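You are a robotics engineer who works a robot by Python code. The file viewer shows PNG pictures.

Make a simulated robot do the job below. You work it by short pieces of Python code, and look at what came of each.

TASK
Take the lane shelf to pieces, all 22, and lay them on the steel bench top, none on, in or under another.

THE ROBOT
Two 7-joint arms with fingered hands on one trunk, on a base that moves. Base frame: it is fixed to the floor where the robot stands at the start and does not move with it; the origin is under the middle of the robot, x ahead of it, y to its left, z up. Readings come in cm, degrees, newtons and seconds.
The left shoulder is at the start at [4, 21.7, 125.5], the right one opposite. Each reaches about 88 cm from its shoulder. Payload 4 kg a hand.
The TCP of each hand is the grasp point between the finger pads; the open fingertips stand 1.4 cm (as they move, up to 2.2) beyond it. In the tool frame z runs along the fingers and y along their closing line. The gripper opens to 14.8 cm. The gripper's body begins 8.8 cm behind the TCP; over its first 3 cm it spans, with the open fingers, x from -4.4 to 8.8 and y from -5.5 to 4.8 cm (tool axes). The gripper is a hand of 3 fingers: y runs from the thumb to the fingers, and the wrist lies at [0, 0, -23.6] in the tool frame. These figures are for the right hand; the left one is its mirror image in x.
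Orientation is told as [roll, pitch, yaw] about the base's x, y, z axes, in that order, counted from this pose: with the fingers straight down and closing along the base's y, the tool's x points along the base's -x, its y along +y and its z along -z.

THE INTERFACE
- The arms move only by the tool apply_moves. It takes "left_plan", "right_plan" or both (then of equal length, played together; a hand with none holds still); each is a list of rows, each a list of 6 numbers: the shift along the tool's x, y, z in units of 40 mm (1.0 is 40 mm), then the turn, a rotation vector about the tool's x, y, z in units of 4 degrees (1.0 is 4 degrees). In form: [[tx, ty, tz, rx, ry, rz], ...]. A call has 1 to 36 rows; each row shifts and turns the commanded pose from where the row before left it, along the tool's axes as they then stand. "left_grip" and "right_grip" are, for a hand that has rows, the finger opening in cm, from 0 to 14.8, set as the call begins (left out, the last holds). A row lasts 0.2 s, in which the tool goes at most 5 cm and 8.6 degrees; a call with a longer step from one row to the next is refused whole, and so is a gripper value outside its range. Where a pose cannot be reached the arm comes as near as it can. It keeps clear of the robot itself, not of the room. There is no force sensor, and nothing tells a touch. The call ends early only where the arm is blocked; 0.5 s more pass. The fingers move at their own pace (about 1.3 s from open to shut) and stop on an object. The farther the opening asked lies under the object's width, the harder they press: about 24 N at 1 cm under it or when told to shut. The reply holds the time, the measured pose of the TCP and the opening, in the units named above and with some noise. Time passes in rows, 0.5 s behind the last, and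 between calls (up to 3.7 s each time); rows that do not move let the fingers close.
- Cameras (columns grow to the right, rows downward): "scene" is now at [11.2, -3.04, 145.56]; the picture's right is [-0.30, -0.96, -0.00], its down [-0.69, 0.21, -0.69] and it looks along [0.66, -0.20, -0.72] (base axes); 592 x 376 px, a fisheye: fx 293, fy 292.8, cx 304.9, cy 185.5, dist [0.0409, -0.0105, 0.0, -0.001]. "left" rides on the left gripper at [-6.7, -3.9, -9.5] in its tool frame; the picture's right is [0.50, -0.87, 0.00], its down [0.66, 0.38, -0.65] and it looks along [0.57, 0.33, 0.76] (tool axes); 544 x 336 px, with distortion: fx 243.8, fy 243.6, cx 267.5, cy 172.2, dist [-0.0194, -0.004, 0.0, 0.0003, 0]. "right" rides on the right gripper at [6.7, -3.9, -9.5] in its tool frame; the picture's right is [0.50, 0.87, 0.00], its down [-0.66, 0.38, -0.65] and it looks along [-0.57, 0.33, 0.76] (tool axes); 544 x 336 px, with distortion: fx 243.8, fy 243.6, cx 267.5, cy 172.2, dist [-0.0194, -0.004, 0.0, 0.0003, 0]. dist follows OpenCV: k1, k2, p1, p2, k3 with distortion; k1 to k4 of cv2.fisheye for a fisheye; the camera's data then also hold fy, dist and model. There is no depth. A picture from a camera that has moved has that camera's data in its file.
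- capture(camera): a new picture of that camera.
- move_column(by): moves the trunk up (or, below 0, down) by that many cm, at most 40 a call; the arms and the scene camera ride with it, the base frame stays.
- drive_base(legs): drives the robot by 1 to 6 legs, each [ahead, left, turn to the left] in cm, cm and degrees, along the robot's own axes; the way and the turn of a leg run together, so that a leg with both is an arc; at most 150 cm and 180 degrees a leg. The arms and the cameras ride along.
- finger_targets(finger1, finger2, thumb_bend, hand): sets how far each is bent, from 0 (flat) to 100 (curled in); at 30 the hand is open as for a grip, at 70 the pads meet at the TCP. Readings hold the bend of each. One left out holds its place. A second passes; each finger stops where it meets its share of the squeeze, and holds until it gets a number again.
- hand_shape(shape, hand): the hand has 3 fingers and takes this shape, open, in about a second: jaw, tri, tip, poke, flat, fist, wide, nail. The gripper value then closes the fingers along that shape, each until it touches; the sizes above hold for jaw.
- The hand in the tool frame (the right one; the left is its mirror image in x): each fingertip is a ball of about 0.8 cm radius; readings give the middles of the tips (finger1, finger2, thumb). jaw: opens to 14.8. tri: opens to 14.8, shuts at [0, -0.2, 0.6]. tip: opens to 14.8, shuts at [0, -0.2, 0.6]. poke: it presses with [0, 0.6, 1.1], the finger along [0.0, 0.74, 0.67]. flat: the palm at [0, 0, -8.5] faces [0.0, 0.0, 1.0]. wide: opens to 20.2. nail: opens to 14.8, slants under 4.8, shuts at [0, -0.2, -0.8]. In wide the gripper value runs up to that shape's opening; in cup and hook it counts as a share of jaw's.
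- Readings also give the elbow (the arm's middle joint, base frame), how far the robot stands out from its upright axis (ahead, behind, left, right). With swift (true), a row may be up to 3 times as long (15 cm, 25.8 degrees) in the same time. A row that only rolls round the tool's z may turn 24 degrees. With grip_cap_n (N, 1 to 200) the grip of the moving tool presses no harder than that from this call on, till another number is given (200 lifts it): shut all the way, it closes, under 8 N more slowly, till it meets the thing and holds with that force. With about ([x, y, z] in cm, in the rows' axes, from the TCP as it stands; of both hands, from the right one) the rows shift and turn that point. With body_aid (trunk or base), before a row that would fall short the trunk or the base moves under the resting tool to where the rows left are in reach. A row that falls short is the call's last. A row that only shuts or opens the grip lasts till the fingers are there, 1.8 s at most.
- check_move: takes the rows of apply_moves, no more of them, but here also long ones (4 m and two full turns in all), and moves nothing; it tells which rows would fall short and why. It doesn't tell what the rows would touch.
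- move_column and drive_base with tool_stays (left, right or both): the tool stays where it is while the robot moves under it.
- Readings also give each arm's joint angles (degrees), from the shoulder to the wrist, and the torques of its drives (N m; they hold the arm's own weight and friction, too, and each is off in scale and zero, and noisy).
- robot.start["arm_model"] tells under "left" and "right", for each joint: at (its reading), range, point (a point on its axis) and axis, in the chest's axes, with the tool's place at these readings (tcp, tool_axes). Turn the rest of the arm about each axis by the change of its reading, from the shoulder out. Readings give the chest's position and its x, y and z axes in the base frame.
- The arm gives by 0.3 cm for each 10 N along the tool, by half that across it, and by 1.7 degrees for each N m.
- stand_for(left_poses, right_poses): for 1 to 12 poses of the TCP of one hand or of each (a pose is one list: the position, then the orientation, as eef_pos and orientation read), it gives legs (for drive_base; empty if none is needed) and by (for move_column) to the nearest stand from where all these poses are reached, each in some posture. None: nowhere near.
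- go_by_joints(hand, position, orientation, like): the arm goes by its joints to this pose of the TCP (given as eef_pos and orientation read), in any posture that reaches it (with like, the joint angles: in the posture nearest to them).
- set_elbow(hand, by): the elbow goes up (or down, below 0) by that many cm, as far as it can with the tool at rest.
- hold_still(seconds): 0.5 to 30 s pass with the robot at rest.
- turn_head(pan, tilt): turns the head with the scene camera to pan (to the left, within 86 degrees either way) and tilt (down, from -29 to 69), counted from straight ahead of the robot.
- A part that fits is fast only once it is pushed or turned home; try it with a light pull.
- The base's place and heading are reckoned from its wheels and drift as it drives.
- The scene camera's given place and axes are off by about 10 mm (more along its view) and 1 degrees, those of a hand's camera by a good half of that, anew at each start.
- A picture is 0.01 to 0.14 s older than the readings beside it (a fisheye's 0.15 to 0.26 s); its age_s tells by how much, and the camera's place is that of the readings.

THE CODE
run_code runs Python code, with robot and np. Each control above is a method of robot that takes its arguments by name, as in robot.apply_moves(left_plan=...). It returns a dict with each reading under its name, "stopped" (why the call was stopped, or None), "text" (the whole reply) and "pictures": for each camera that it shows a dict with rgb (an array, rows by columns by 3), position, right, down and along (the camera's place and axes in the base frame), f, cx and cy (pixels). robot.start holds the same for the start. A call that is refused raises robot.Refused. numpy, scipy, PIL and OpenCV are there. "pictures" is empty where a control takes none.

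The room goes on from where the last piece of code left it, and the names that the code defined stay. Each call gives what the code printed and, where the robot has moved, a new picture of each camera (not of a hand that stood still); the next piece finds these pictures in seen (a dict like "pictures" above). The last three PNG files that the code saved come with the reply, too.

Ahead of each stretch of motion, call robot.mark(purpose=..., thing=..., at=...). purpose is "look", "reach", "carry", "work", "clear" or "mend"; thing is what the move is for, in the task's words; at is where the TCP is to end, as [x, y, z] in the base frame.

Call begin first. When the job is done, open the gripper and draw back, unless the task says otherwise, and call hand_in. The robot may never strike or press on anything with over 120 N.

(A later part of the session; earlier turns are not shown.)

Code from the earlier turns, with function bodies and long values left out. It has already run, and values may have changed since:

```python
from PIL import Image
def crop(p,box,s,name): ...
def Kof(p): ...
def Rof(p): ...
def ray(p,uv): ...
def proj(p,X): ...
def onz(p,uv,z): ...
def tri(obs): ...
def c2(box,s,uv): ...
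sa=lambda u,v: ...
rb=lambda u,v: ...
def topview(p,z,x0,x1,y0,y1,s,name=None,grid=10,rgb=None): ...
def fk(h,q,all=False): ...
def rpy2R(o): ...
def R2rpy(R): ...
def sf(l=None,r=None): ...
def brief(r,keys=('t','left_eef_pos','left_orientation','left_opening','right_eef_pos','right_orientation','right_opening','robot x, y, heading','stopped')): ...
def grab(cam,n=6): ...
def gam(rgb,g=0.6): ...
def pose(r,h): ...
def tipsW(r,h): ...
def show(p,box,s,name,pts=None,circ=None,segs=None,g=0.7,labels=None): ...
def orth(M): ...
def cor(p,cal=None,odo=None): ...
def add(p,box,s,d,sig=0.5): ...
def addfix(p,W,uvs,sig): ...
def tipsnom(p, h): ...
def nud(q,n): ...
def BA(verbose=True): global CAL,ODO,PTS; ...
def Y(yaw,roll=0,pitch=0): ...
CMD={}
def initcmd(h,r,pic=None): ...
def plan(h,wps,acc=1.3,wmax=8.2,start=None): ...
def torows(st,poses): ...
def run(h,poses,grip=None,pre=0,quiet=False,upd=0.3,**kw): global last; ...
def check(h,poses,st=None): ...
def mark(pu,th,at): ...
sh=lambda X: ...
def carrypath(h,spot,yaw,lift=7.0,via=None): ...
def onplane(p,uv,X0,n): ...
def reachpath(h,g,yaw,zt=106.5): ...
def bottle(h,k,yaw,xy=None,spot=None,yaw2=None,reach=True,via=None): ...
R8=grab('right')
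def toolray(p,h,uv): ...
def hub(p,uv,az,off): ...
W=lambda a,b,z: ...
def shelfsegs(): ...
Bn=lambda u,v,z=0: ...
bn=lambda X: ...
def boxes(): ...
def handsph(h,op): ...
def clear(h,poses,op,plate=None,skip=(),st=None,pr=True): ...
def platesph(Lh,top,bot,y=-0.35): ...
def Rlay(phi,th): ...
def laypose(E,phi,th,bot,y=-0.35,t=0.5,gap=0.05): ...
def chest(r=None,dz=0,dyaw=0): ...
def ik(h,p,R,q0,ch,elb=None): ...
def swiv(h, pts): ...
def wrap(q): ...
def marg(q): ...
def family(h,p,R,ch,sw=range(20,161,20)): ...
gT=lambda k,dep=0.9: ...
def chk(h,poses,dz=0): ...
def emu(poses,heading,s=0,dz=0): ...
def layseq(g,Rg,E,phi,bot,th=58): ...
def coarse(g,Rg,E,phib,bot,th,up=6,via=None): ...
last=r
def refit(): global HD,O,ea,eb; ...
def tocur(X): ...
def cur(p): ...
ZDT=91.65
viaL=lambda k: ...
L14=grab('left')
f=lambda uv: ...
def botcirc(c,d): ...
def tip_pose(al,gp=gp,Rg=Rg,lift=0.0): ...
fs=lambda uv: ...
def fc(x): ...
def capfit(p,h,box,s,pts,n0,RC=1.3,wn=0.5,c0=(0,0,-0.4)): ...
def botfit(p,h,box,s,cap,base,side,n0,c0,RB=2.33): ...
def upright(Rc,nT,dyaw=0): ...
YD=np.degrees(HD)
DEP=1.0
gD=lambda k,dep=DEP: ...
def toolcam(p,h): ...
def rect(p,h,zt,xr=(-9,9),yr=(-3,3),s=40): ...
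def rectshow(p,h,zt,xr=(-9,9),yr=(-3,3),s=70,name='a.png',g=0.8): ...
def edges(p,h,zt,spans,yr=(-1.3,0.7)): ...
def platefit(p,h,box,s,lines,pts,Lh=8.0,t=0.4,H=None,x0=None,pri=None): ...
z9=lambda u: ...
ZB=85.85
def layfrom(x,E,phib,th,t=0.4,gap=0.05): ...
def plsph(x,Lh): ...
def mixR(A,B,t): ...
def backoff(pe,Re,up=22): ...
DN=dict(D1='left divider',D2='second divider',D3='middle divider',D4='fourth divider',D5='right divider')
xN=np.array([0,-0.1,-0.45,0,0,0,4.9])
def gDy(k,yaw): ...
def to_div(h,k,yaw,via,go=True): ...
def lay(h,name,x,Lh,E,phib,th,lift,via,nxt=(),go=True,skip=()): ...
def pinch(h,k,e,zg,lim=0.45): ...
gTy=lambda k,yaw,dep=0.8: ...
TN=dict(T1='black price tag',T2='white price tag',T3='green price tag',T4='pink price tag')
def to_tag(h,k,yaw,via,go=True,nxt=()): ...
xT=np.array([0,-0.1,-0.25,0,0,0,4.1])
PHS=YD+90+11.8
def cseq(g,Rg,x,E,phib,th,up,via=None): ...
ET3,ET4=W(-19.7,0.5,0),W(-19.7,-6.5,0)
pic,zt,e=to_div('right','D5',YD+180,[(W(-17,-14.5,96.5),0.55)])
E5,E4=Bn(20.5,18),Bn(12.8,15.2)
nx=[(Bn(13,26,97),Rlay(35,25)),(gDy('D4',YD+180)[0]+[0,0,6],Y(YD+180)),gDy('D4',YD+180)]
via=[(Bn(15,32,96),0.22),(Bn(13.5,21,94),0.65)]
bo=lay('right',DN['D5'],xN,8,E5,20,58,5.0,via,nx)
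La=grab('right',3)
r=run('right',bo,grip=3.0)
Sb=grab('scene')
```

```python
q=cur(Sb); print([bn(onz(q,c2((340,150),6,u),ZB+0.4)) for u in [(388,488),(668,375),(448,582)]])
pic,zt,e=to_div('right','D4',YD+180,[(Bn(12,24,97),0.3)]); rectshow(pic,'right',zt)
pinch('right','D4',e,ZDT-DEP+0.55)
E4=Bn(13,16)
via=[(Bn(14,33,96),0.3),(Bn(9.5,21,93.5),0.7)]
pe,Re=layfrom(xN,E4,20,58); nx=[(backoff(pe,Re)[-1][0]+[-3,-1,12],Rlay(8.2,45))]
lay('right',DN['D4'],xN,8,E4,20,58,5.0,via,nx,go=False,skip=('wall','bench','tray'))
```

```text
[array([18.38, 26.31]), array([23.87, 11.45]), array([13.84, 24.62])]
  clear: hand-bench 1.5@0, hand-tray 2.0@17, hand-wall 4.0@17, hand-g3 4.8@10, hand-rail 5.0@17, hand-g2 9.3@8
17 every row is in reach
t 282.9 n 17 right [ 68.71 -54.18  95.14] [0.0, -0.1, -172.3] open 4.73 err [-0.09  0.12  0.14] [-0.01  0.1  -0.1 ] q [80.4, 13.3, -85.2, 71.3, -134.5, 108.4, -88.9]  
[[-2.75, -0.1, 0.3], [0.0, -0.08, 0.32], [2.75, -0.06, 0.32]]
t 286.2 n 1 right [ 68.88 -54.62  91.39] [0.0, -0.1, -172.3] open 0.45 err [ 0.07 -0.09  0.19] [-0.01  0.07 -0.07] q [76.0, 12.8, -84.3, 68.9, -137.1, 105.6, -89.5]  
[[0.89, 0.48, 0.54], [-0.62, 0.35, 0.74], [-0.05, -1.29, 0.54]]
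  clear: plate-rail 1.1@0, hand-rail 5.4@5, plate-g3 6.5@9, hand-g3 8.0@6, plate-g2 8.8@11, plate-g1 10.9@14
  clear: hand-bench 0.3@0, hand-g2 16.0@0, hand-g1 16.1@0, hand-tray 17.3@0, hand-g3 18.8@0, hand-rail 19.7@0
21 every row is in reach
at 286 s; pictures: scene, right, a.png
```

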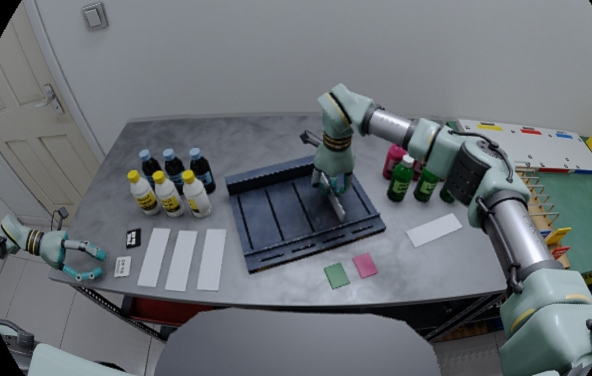

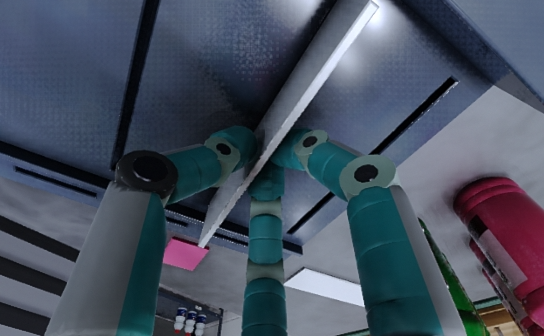

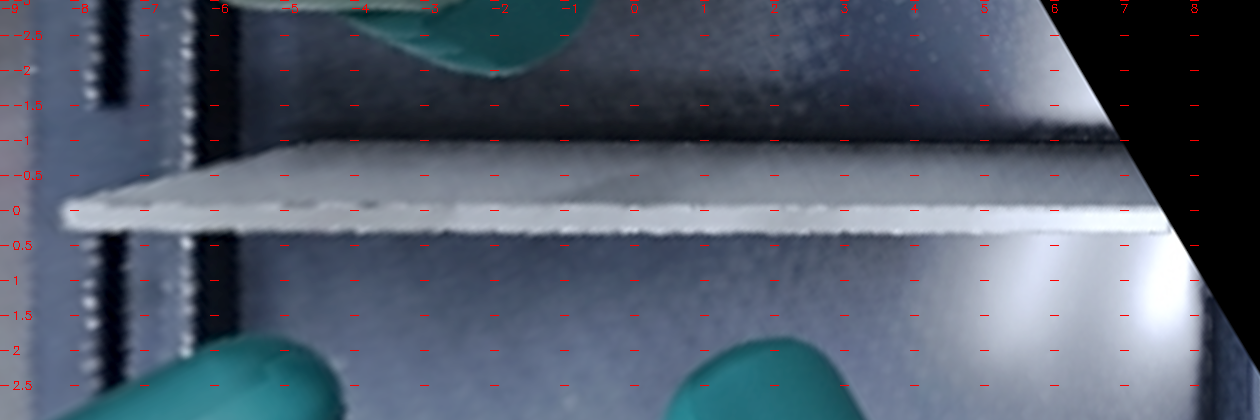

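```python
bo=lay('right',DN['D4'],xN,8,E4,20,58,5.0,via,nx)
La=grab('right',3);La['stand']=3; show(cur(La),(100,0,480,280),2.5,'a.png',g=0.7)
assert last['right_opening']>0.1
mark('clear',DN['D4'],bo[-1][0]); r=run('right',bo,grip=3.0); print(r['right_elbow'],bn(np.array(r['right_elbow'])))
Sb=grab('scene');Sb['stand']=3; show(cur(Sb),(340,150,540,320),6,'b.png',g=0.7);
```

```text
clear: plate-bench 0.2@20, hand-bench 0.9@20, plate-rail 1.1@0, plate-wall 1.2@0, hand-tray 2.2@0, hand-wall 5.3@0
  clear: hand-bench 0.3@0, hand-g2 16.0@0, hand-g1 16.1@0, hand-tray 17.3@0, hand-g3 18.8@0, hand-rail 19.7@0
21 every row is in reach
t 291.2 n 21 right [ 44.51 -80.06  88.3 ] [-58.2, 0.0, 98.0] open 0.54 err [-0.1  -0.13 -0.04] [ 0.03 -0.2  -0.2 ] q [-32.8, 63.8, -1.0, 121.6, -157.0, 19.6, 21.2]  
[[0.47, 0.39, 0.44], [-0.54, 0.34, 0.51], [0.0, -1.13, 0.54]] [-1.41, -87.52, 110.15]
t 294.4 n 5 right [ 41.02 -80.51  89.67] [-58.2, -0.1, 98.0] open 3.03 err [ 0.08 -0.05 -0.17] [ 0.13 -0.18 -0.2 ] q [-46.8, 60.9, 13.6, 125.1, -142.5, 18.7, 5.9]  
[-4.99, -86.13, 111.39] [-37.78  -1.49]
at 294 s; pictures: scene, right, a.png, b.png
```

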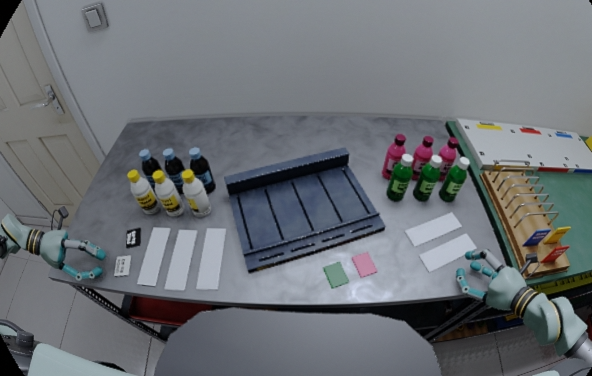

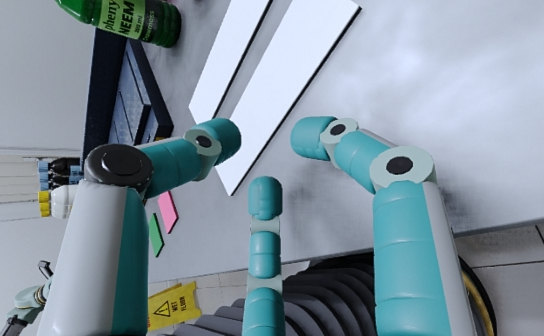

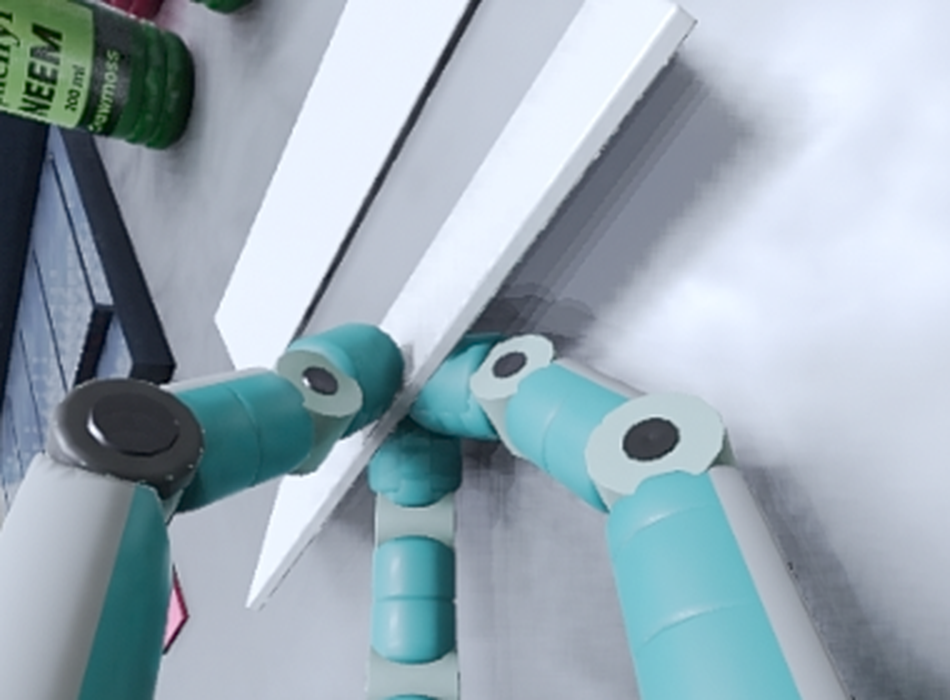

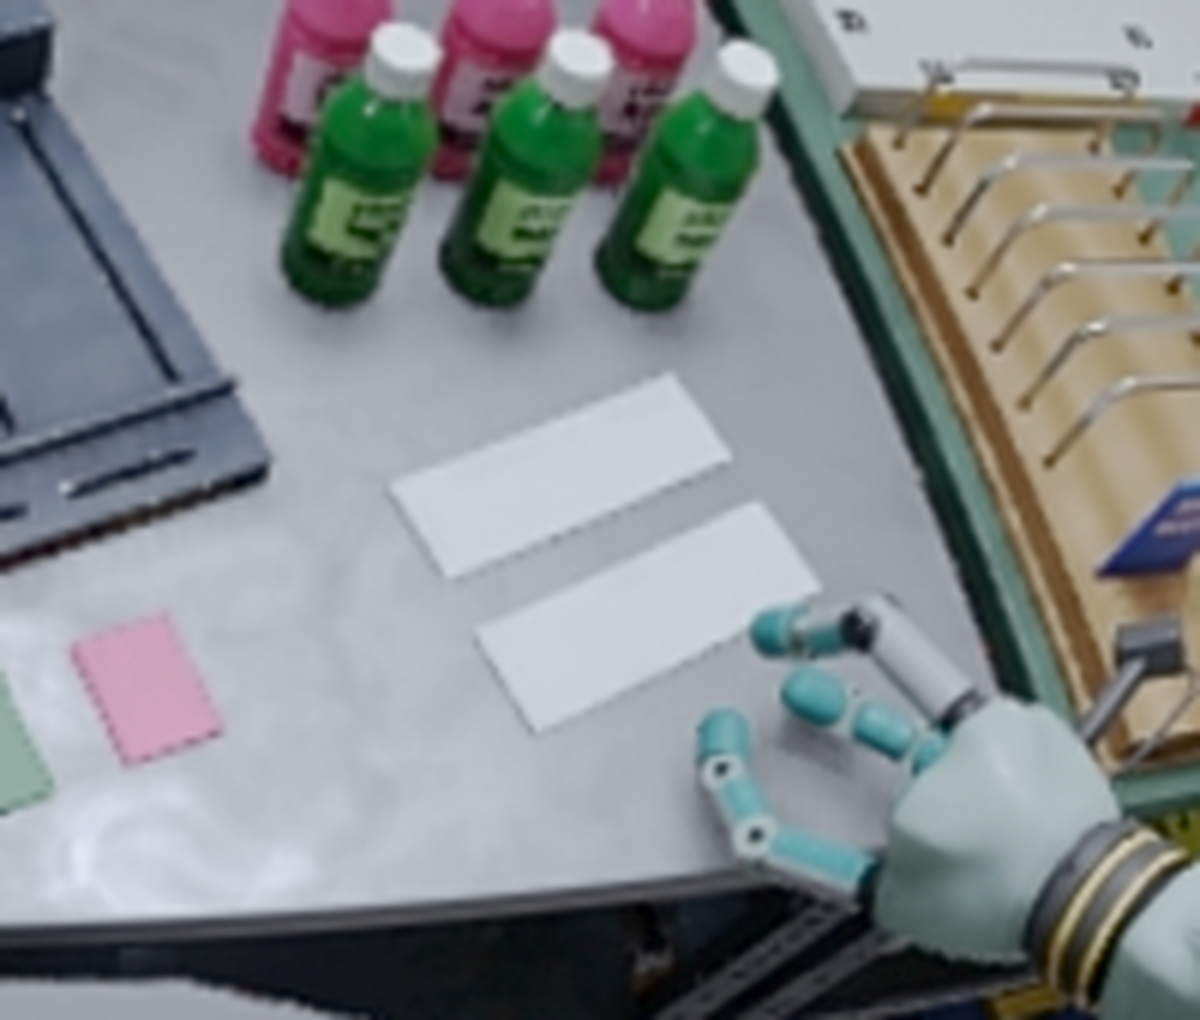

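```python
a=show(R8,(175,175,255,255),8,None,g=0.45); b=show(L14,(320,20,544,150),5,None,g=0.45)
Image.fromarray(a).save('a.png'); Image.fromarray(b).save('b.png')
c=show(cur(Sb),(210,135,400,280),6,'c.png',g=0.55)
```

```text
at 294 s; pictures: a.png, b.png, c.png
```

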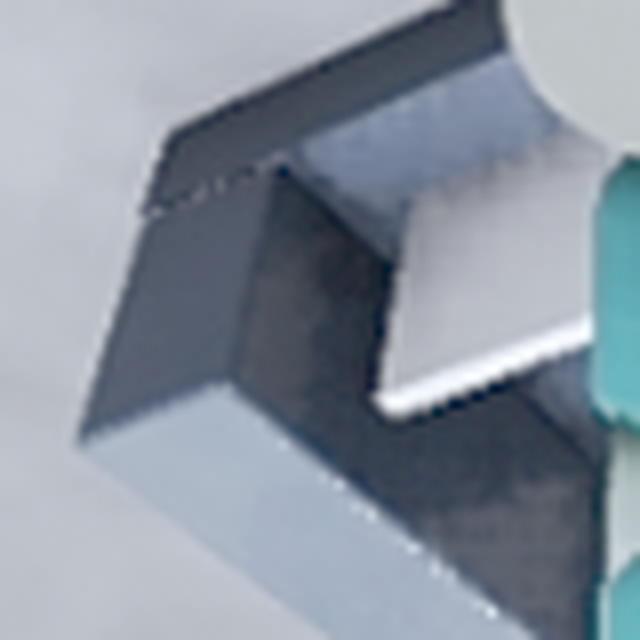

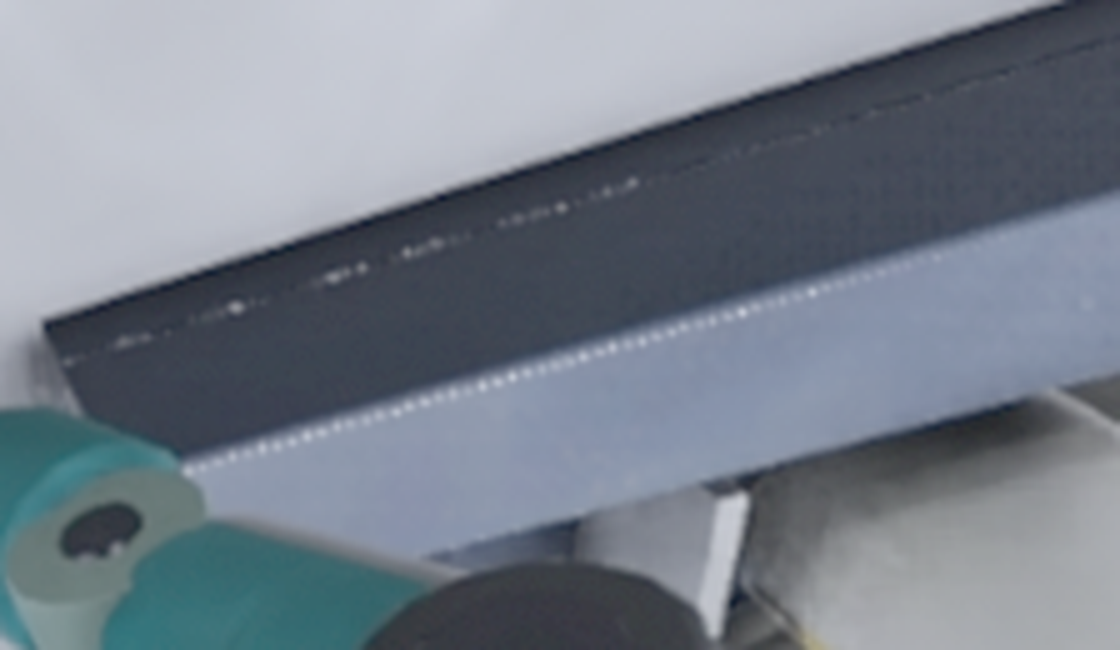

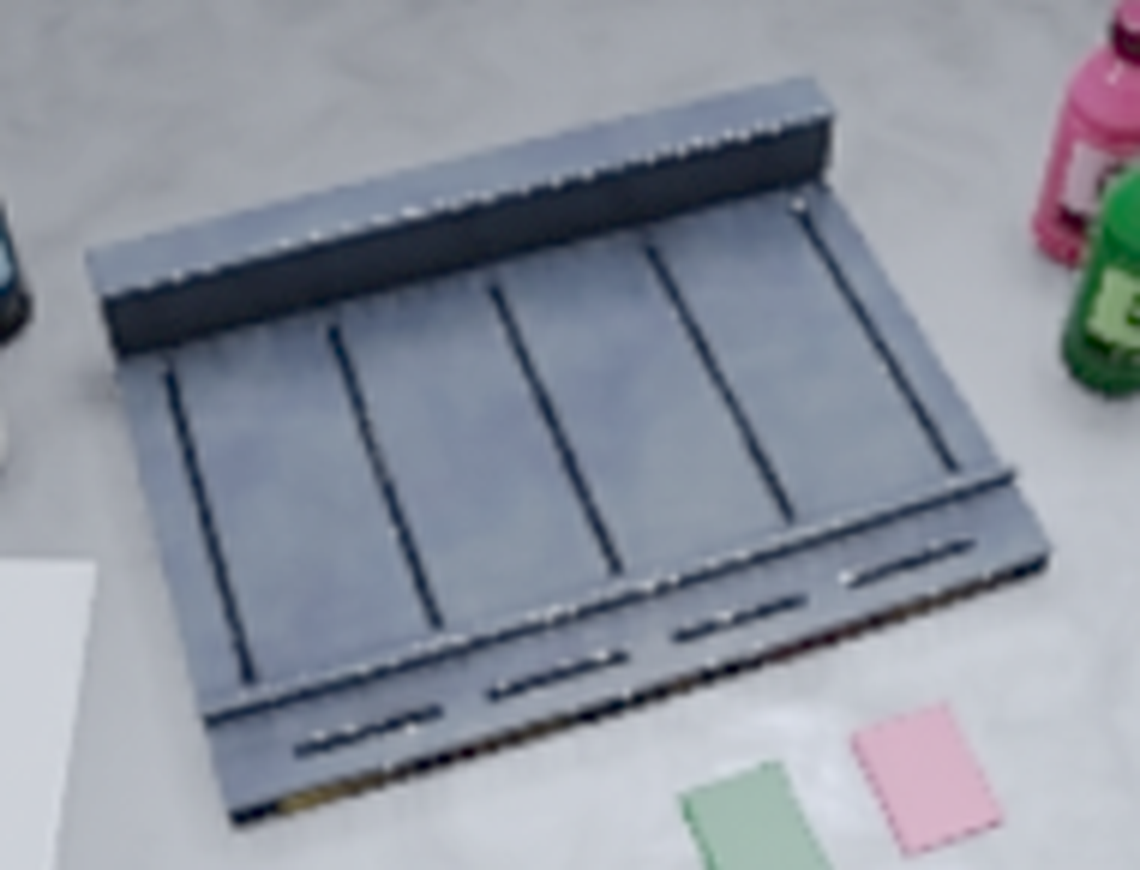

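```python
pl,Rl=CMD['left']; pr_,Rr=CMD['right']
PL=plan('left',[(pl+[-1,0.3,5],Rl,3,3.5),(pl+[-9,1,16],Rlay(-91.8,38),0,3.5)])
PR=plan('right',[(pr_+[-0.5,-0.2,5],Rr,3,3.5),(pr_+[-4,-2,16],Rlay(8.2,36),0,3.5)])
n=max(len(PL),len(PR)); PL+= [PL[-1]]*(n-len(PL)); PR+=[PR[-1]]*(n-len(PR))
a,b=chk('left',PL),chk('right',PR); print(n,a,'|',b); clear('left',PL[2:],10,st=PL[1]); clear('right',PR[2:],10,st=PR[1])
assert a.startswith('every') and b.startswith('every')
mark('clear','lane shelf pieces',PR[-1][0])
r=robot.apply_moves(left_plan=torows(CMD['left'],PL),right_plan=torows(CMD['right'],PR),left_grip=10,right_grip=10); last=r; brief(r)
Sf=grab('scene');Sf['stand']=3
topview(cur(Sf),ZB+0.4,25,100,-105,25,11,'a.png',rgb=gam(Sf['rgb'],0.8),grid=0)
show(Sf,(40,110,592,320),2.7,'b.png',g=0.75);
```

```text
8 every row is in reach | every row is in reach
  clear: hand-bench 4.2@0, hand-y1 15.4@0, hand-y2 19.6@0, hand-b1 21.8@0, hand-y3 24.2@0, hand-b2 25.7@0
  clear: hand-bench 3.8@0, hand-g1 18.0@0, hand-g2 18.3@0, hand-tray 20.6@0, hand-g3 21.1@0, hand-rail 23.3@0
t 296.5 | left_eef_pos [49.58, 6.39, 105.9] | left_orientation [-38.1, 0.1, -2.0] | left_opening 9.8 | right_eef_pos [36.97, -82.41, 105.7] | right_orientation [-36.1, 0.0, 98.1] | right_opening 9.86 | robot x, y, heading [14.15, -35.44, -14.2] | stopped None
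at 296 s; pictures: scene, right, left, a.png, b.png
```

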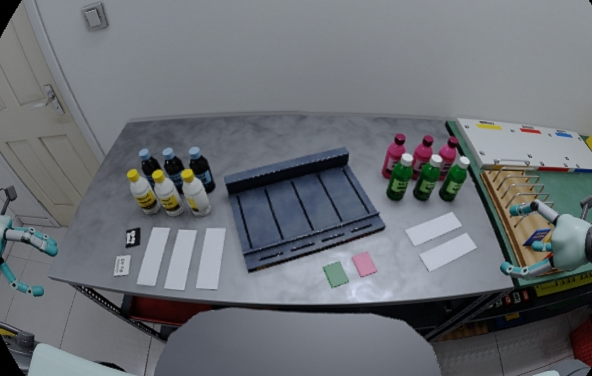

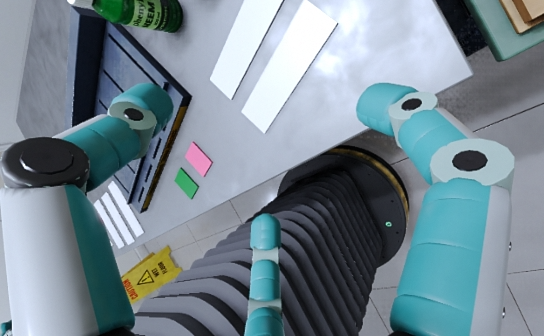

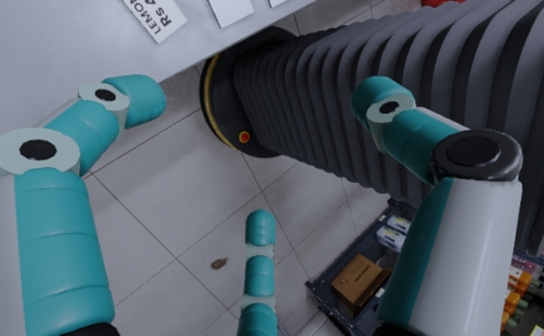

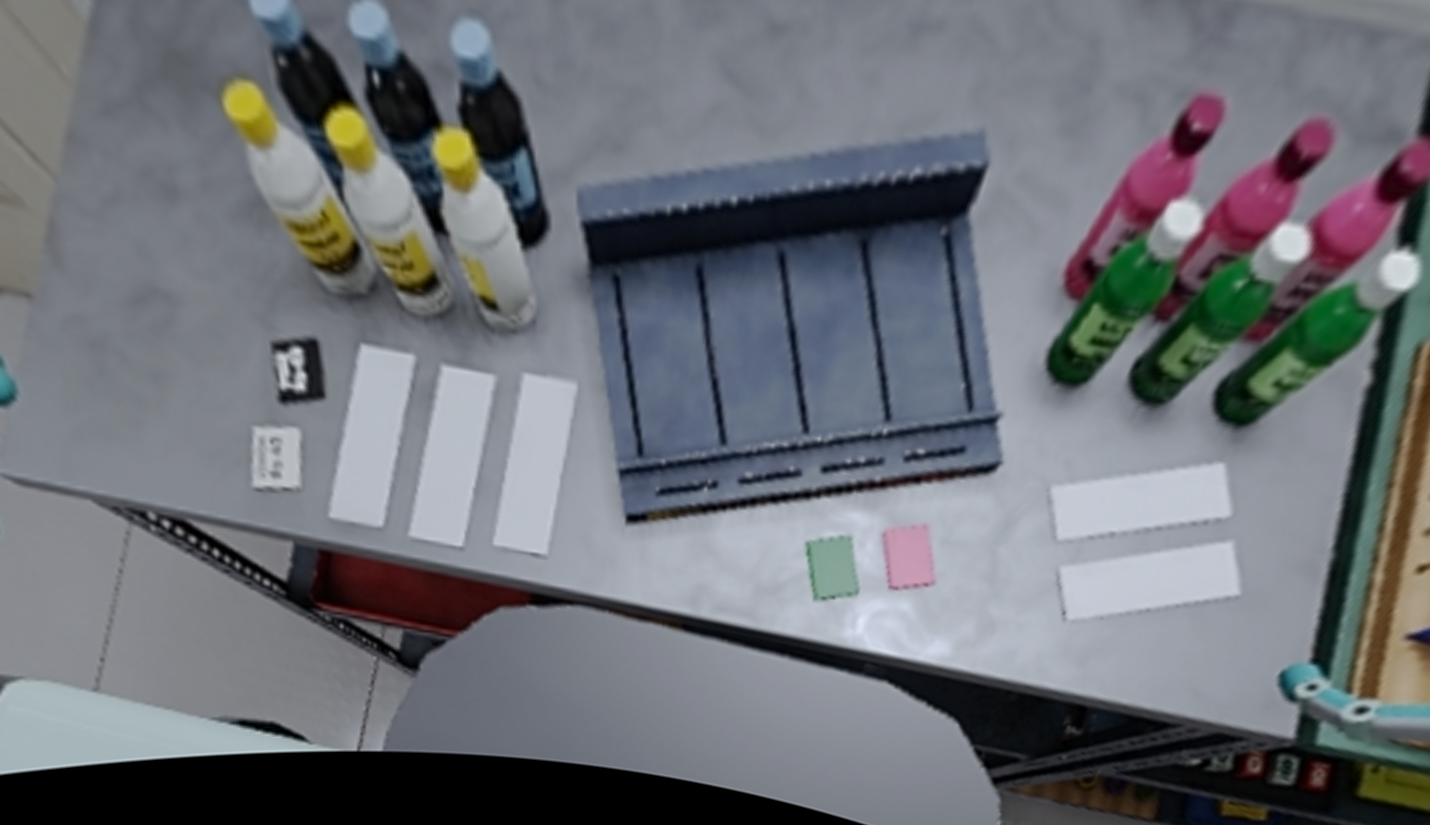

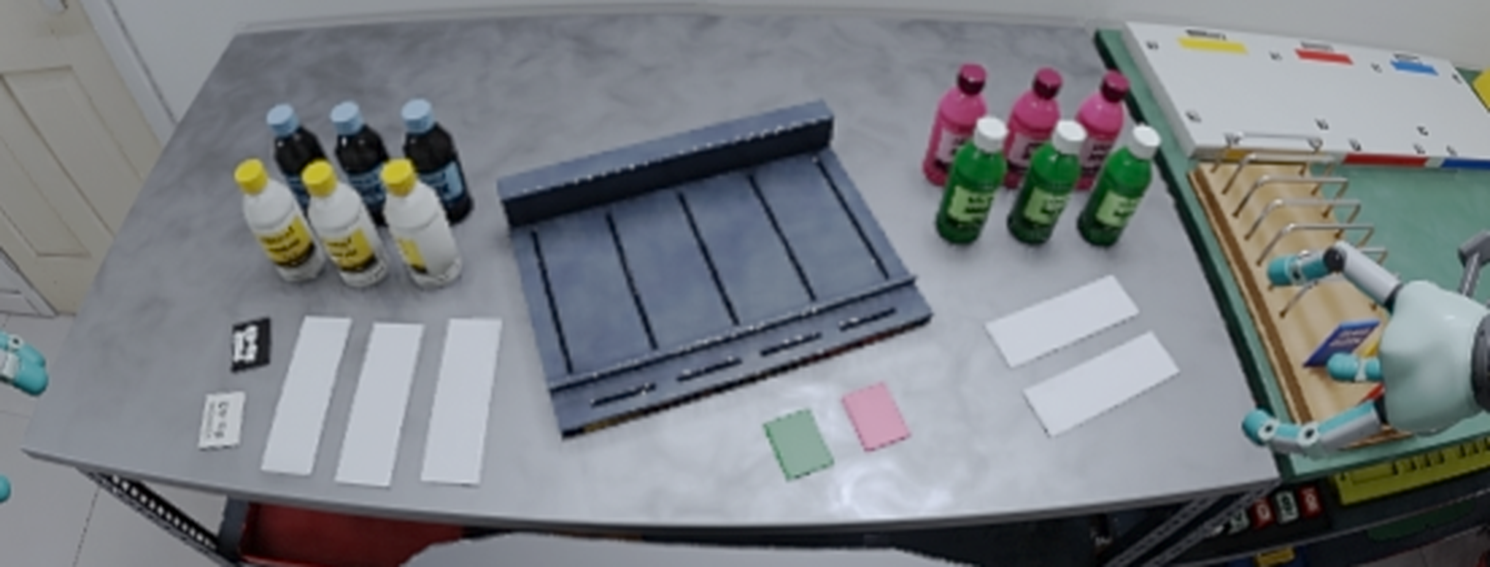

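Request:
hand_in()

```text
Handed in.
```

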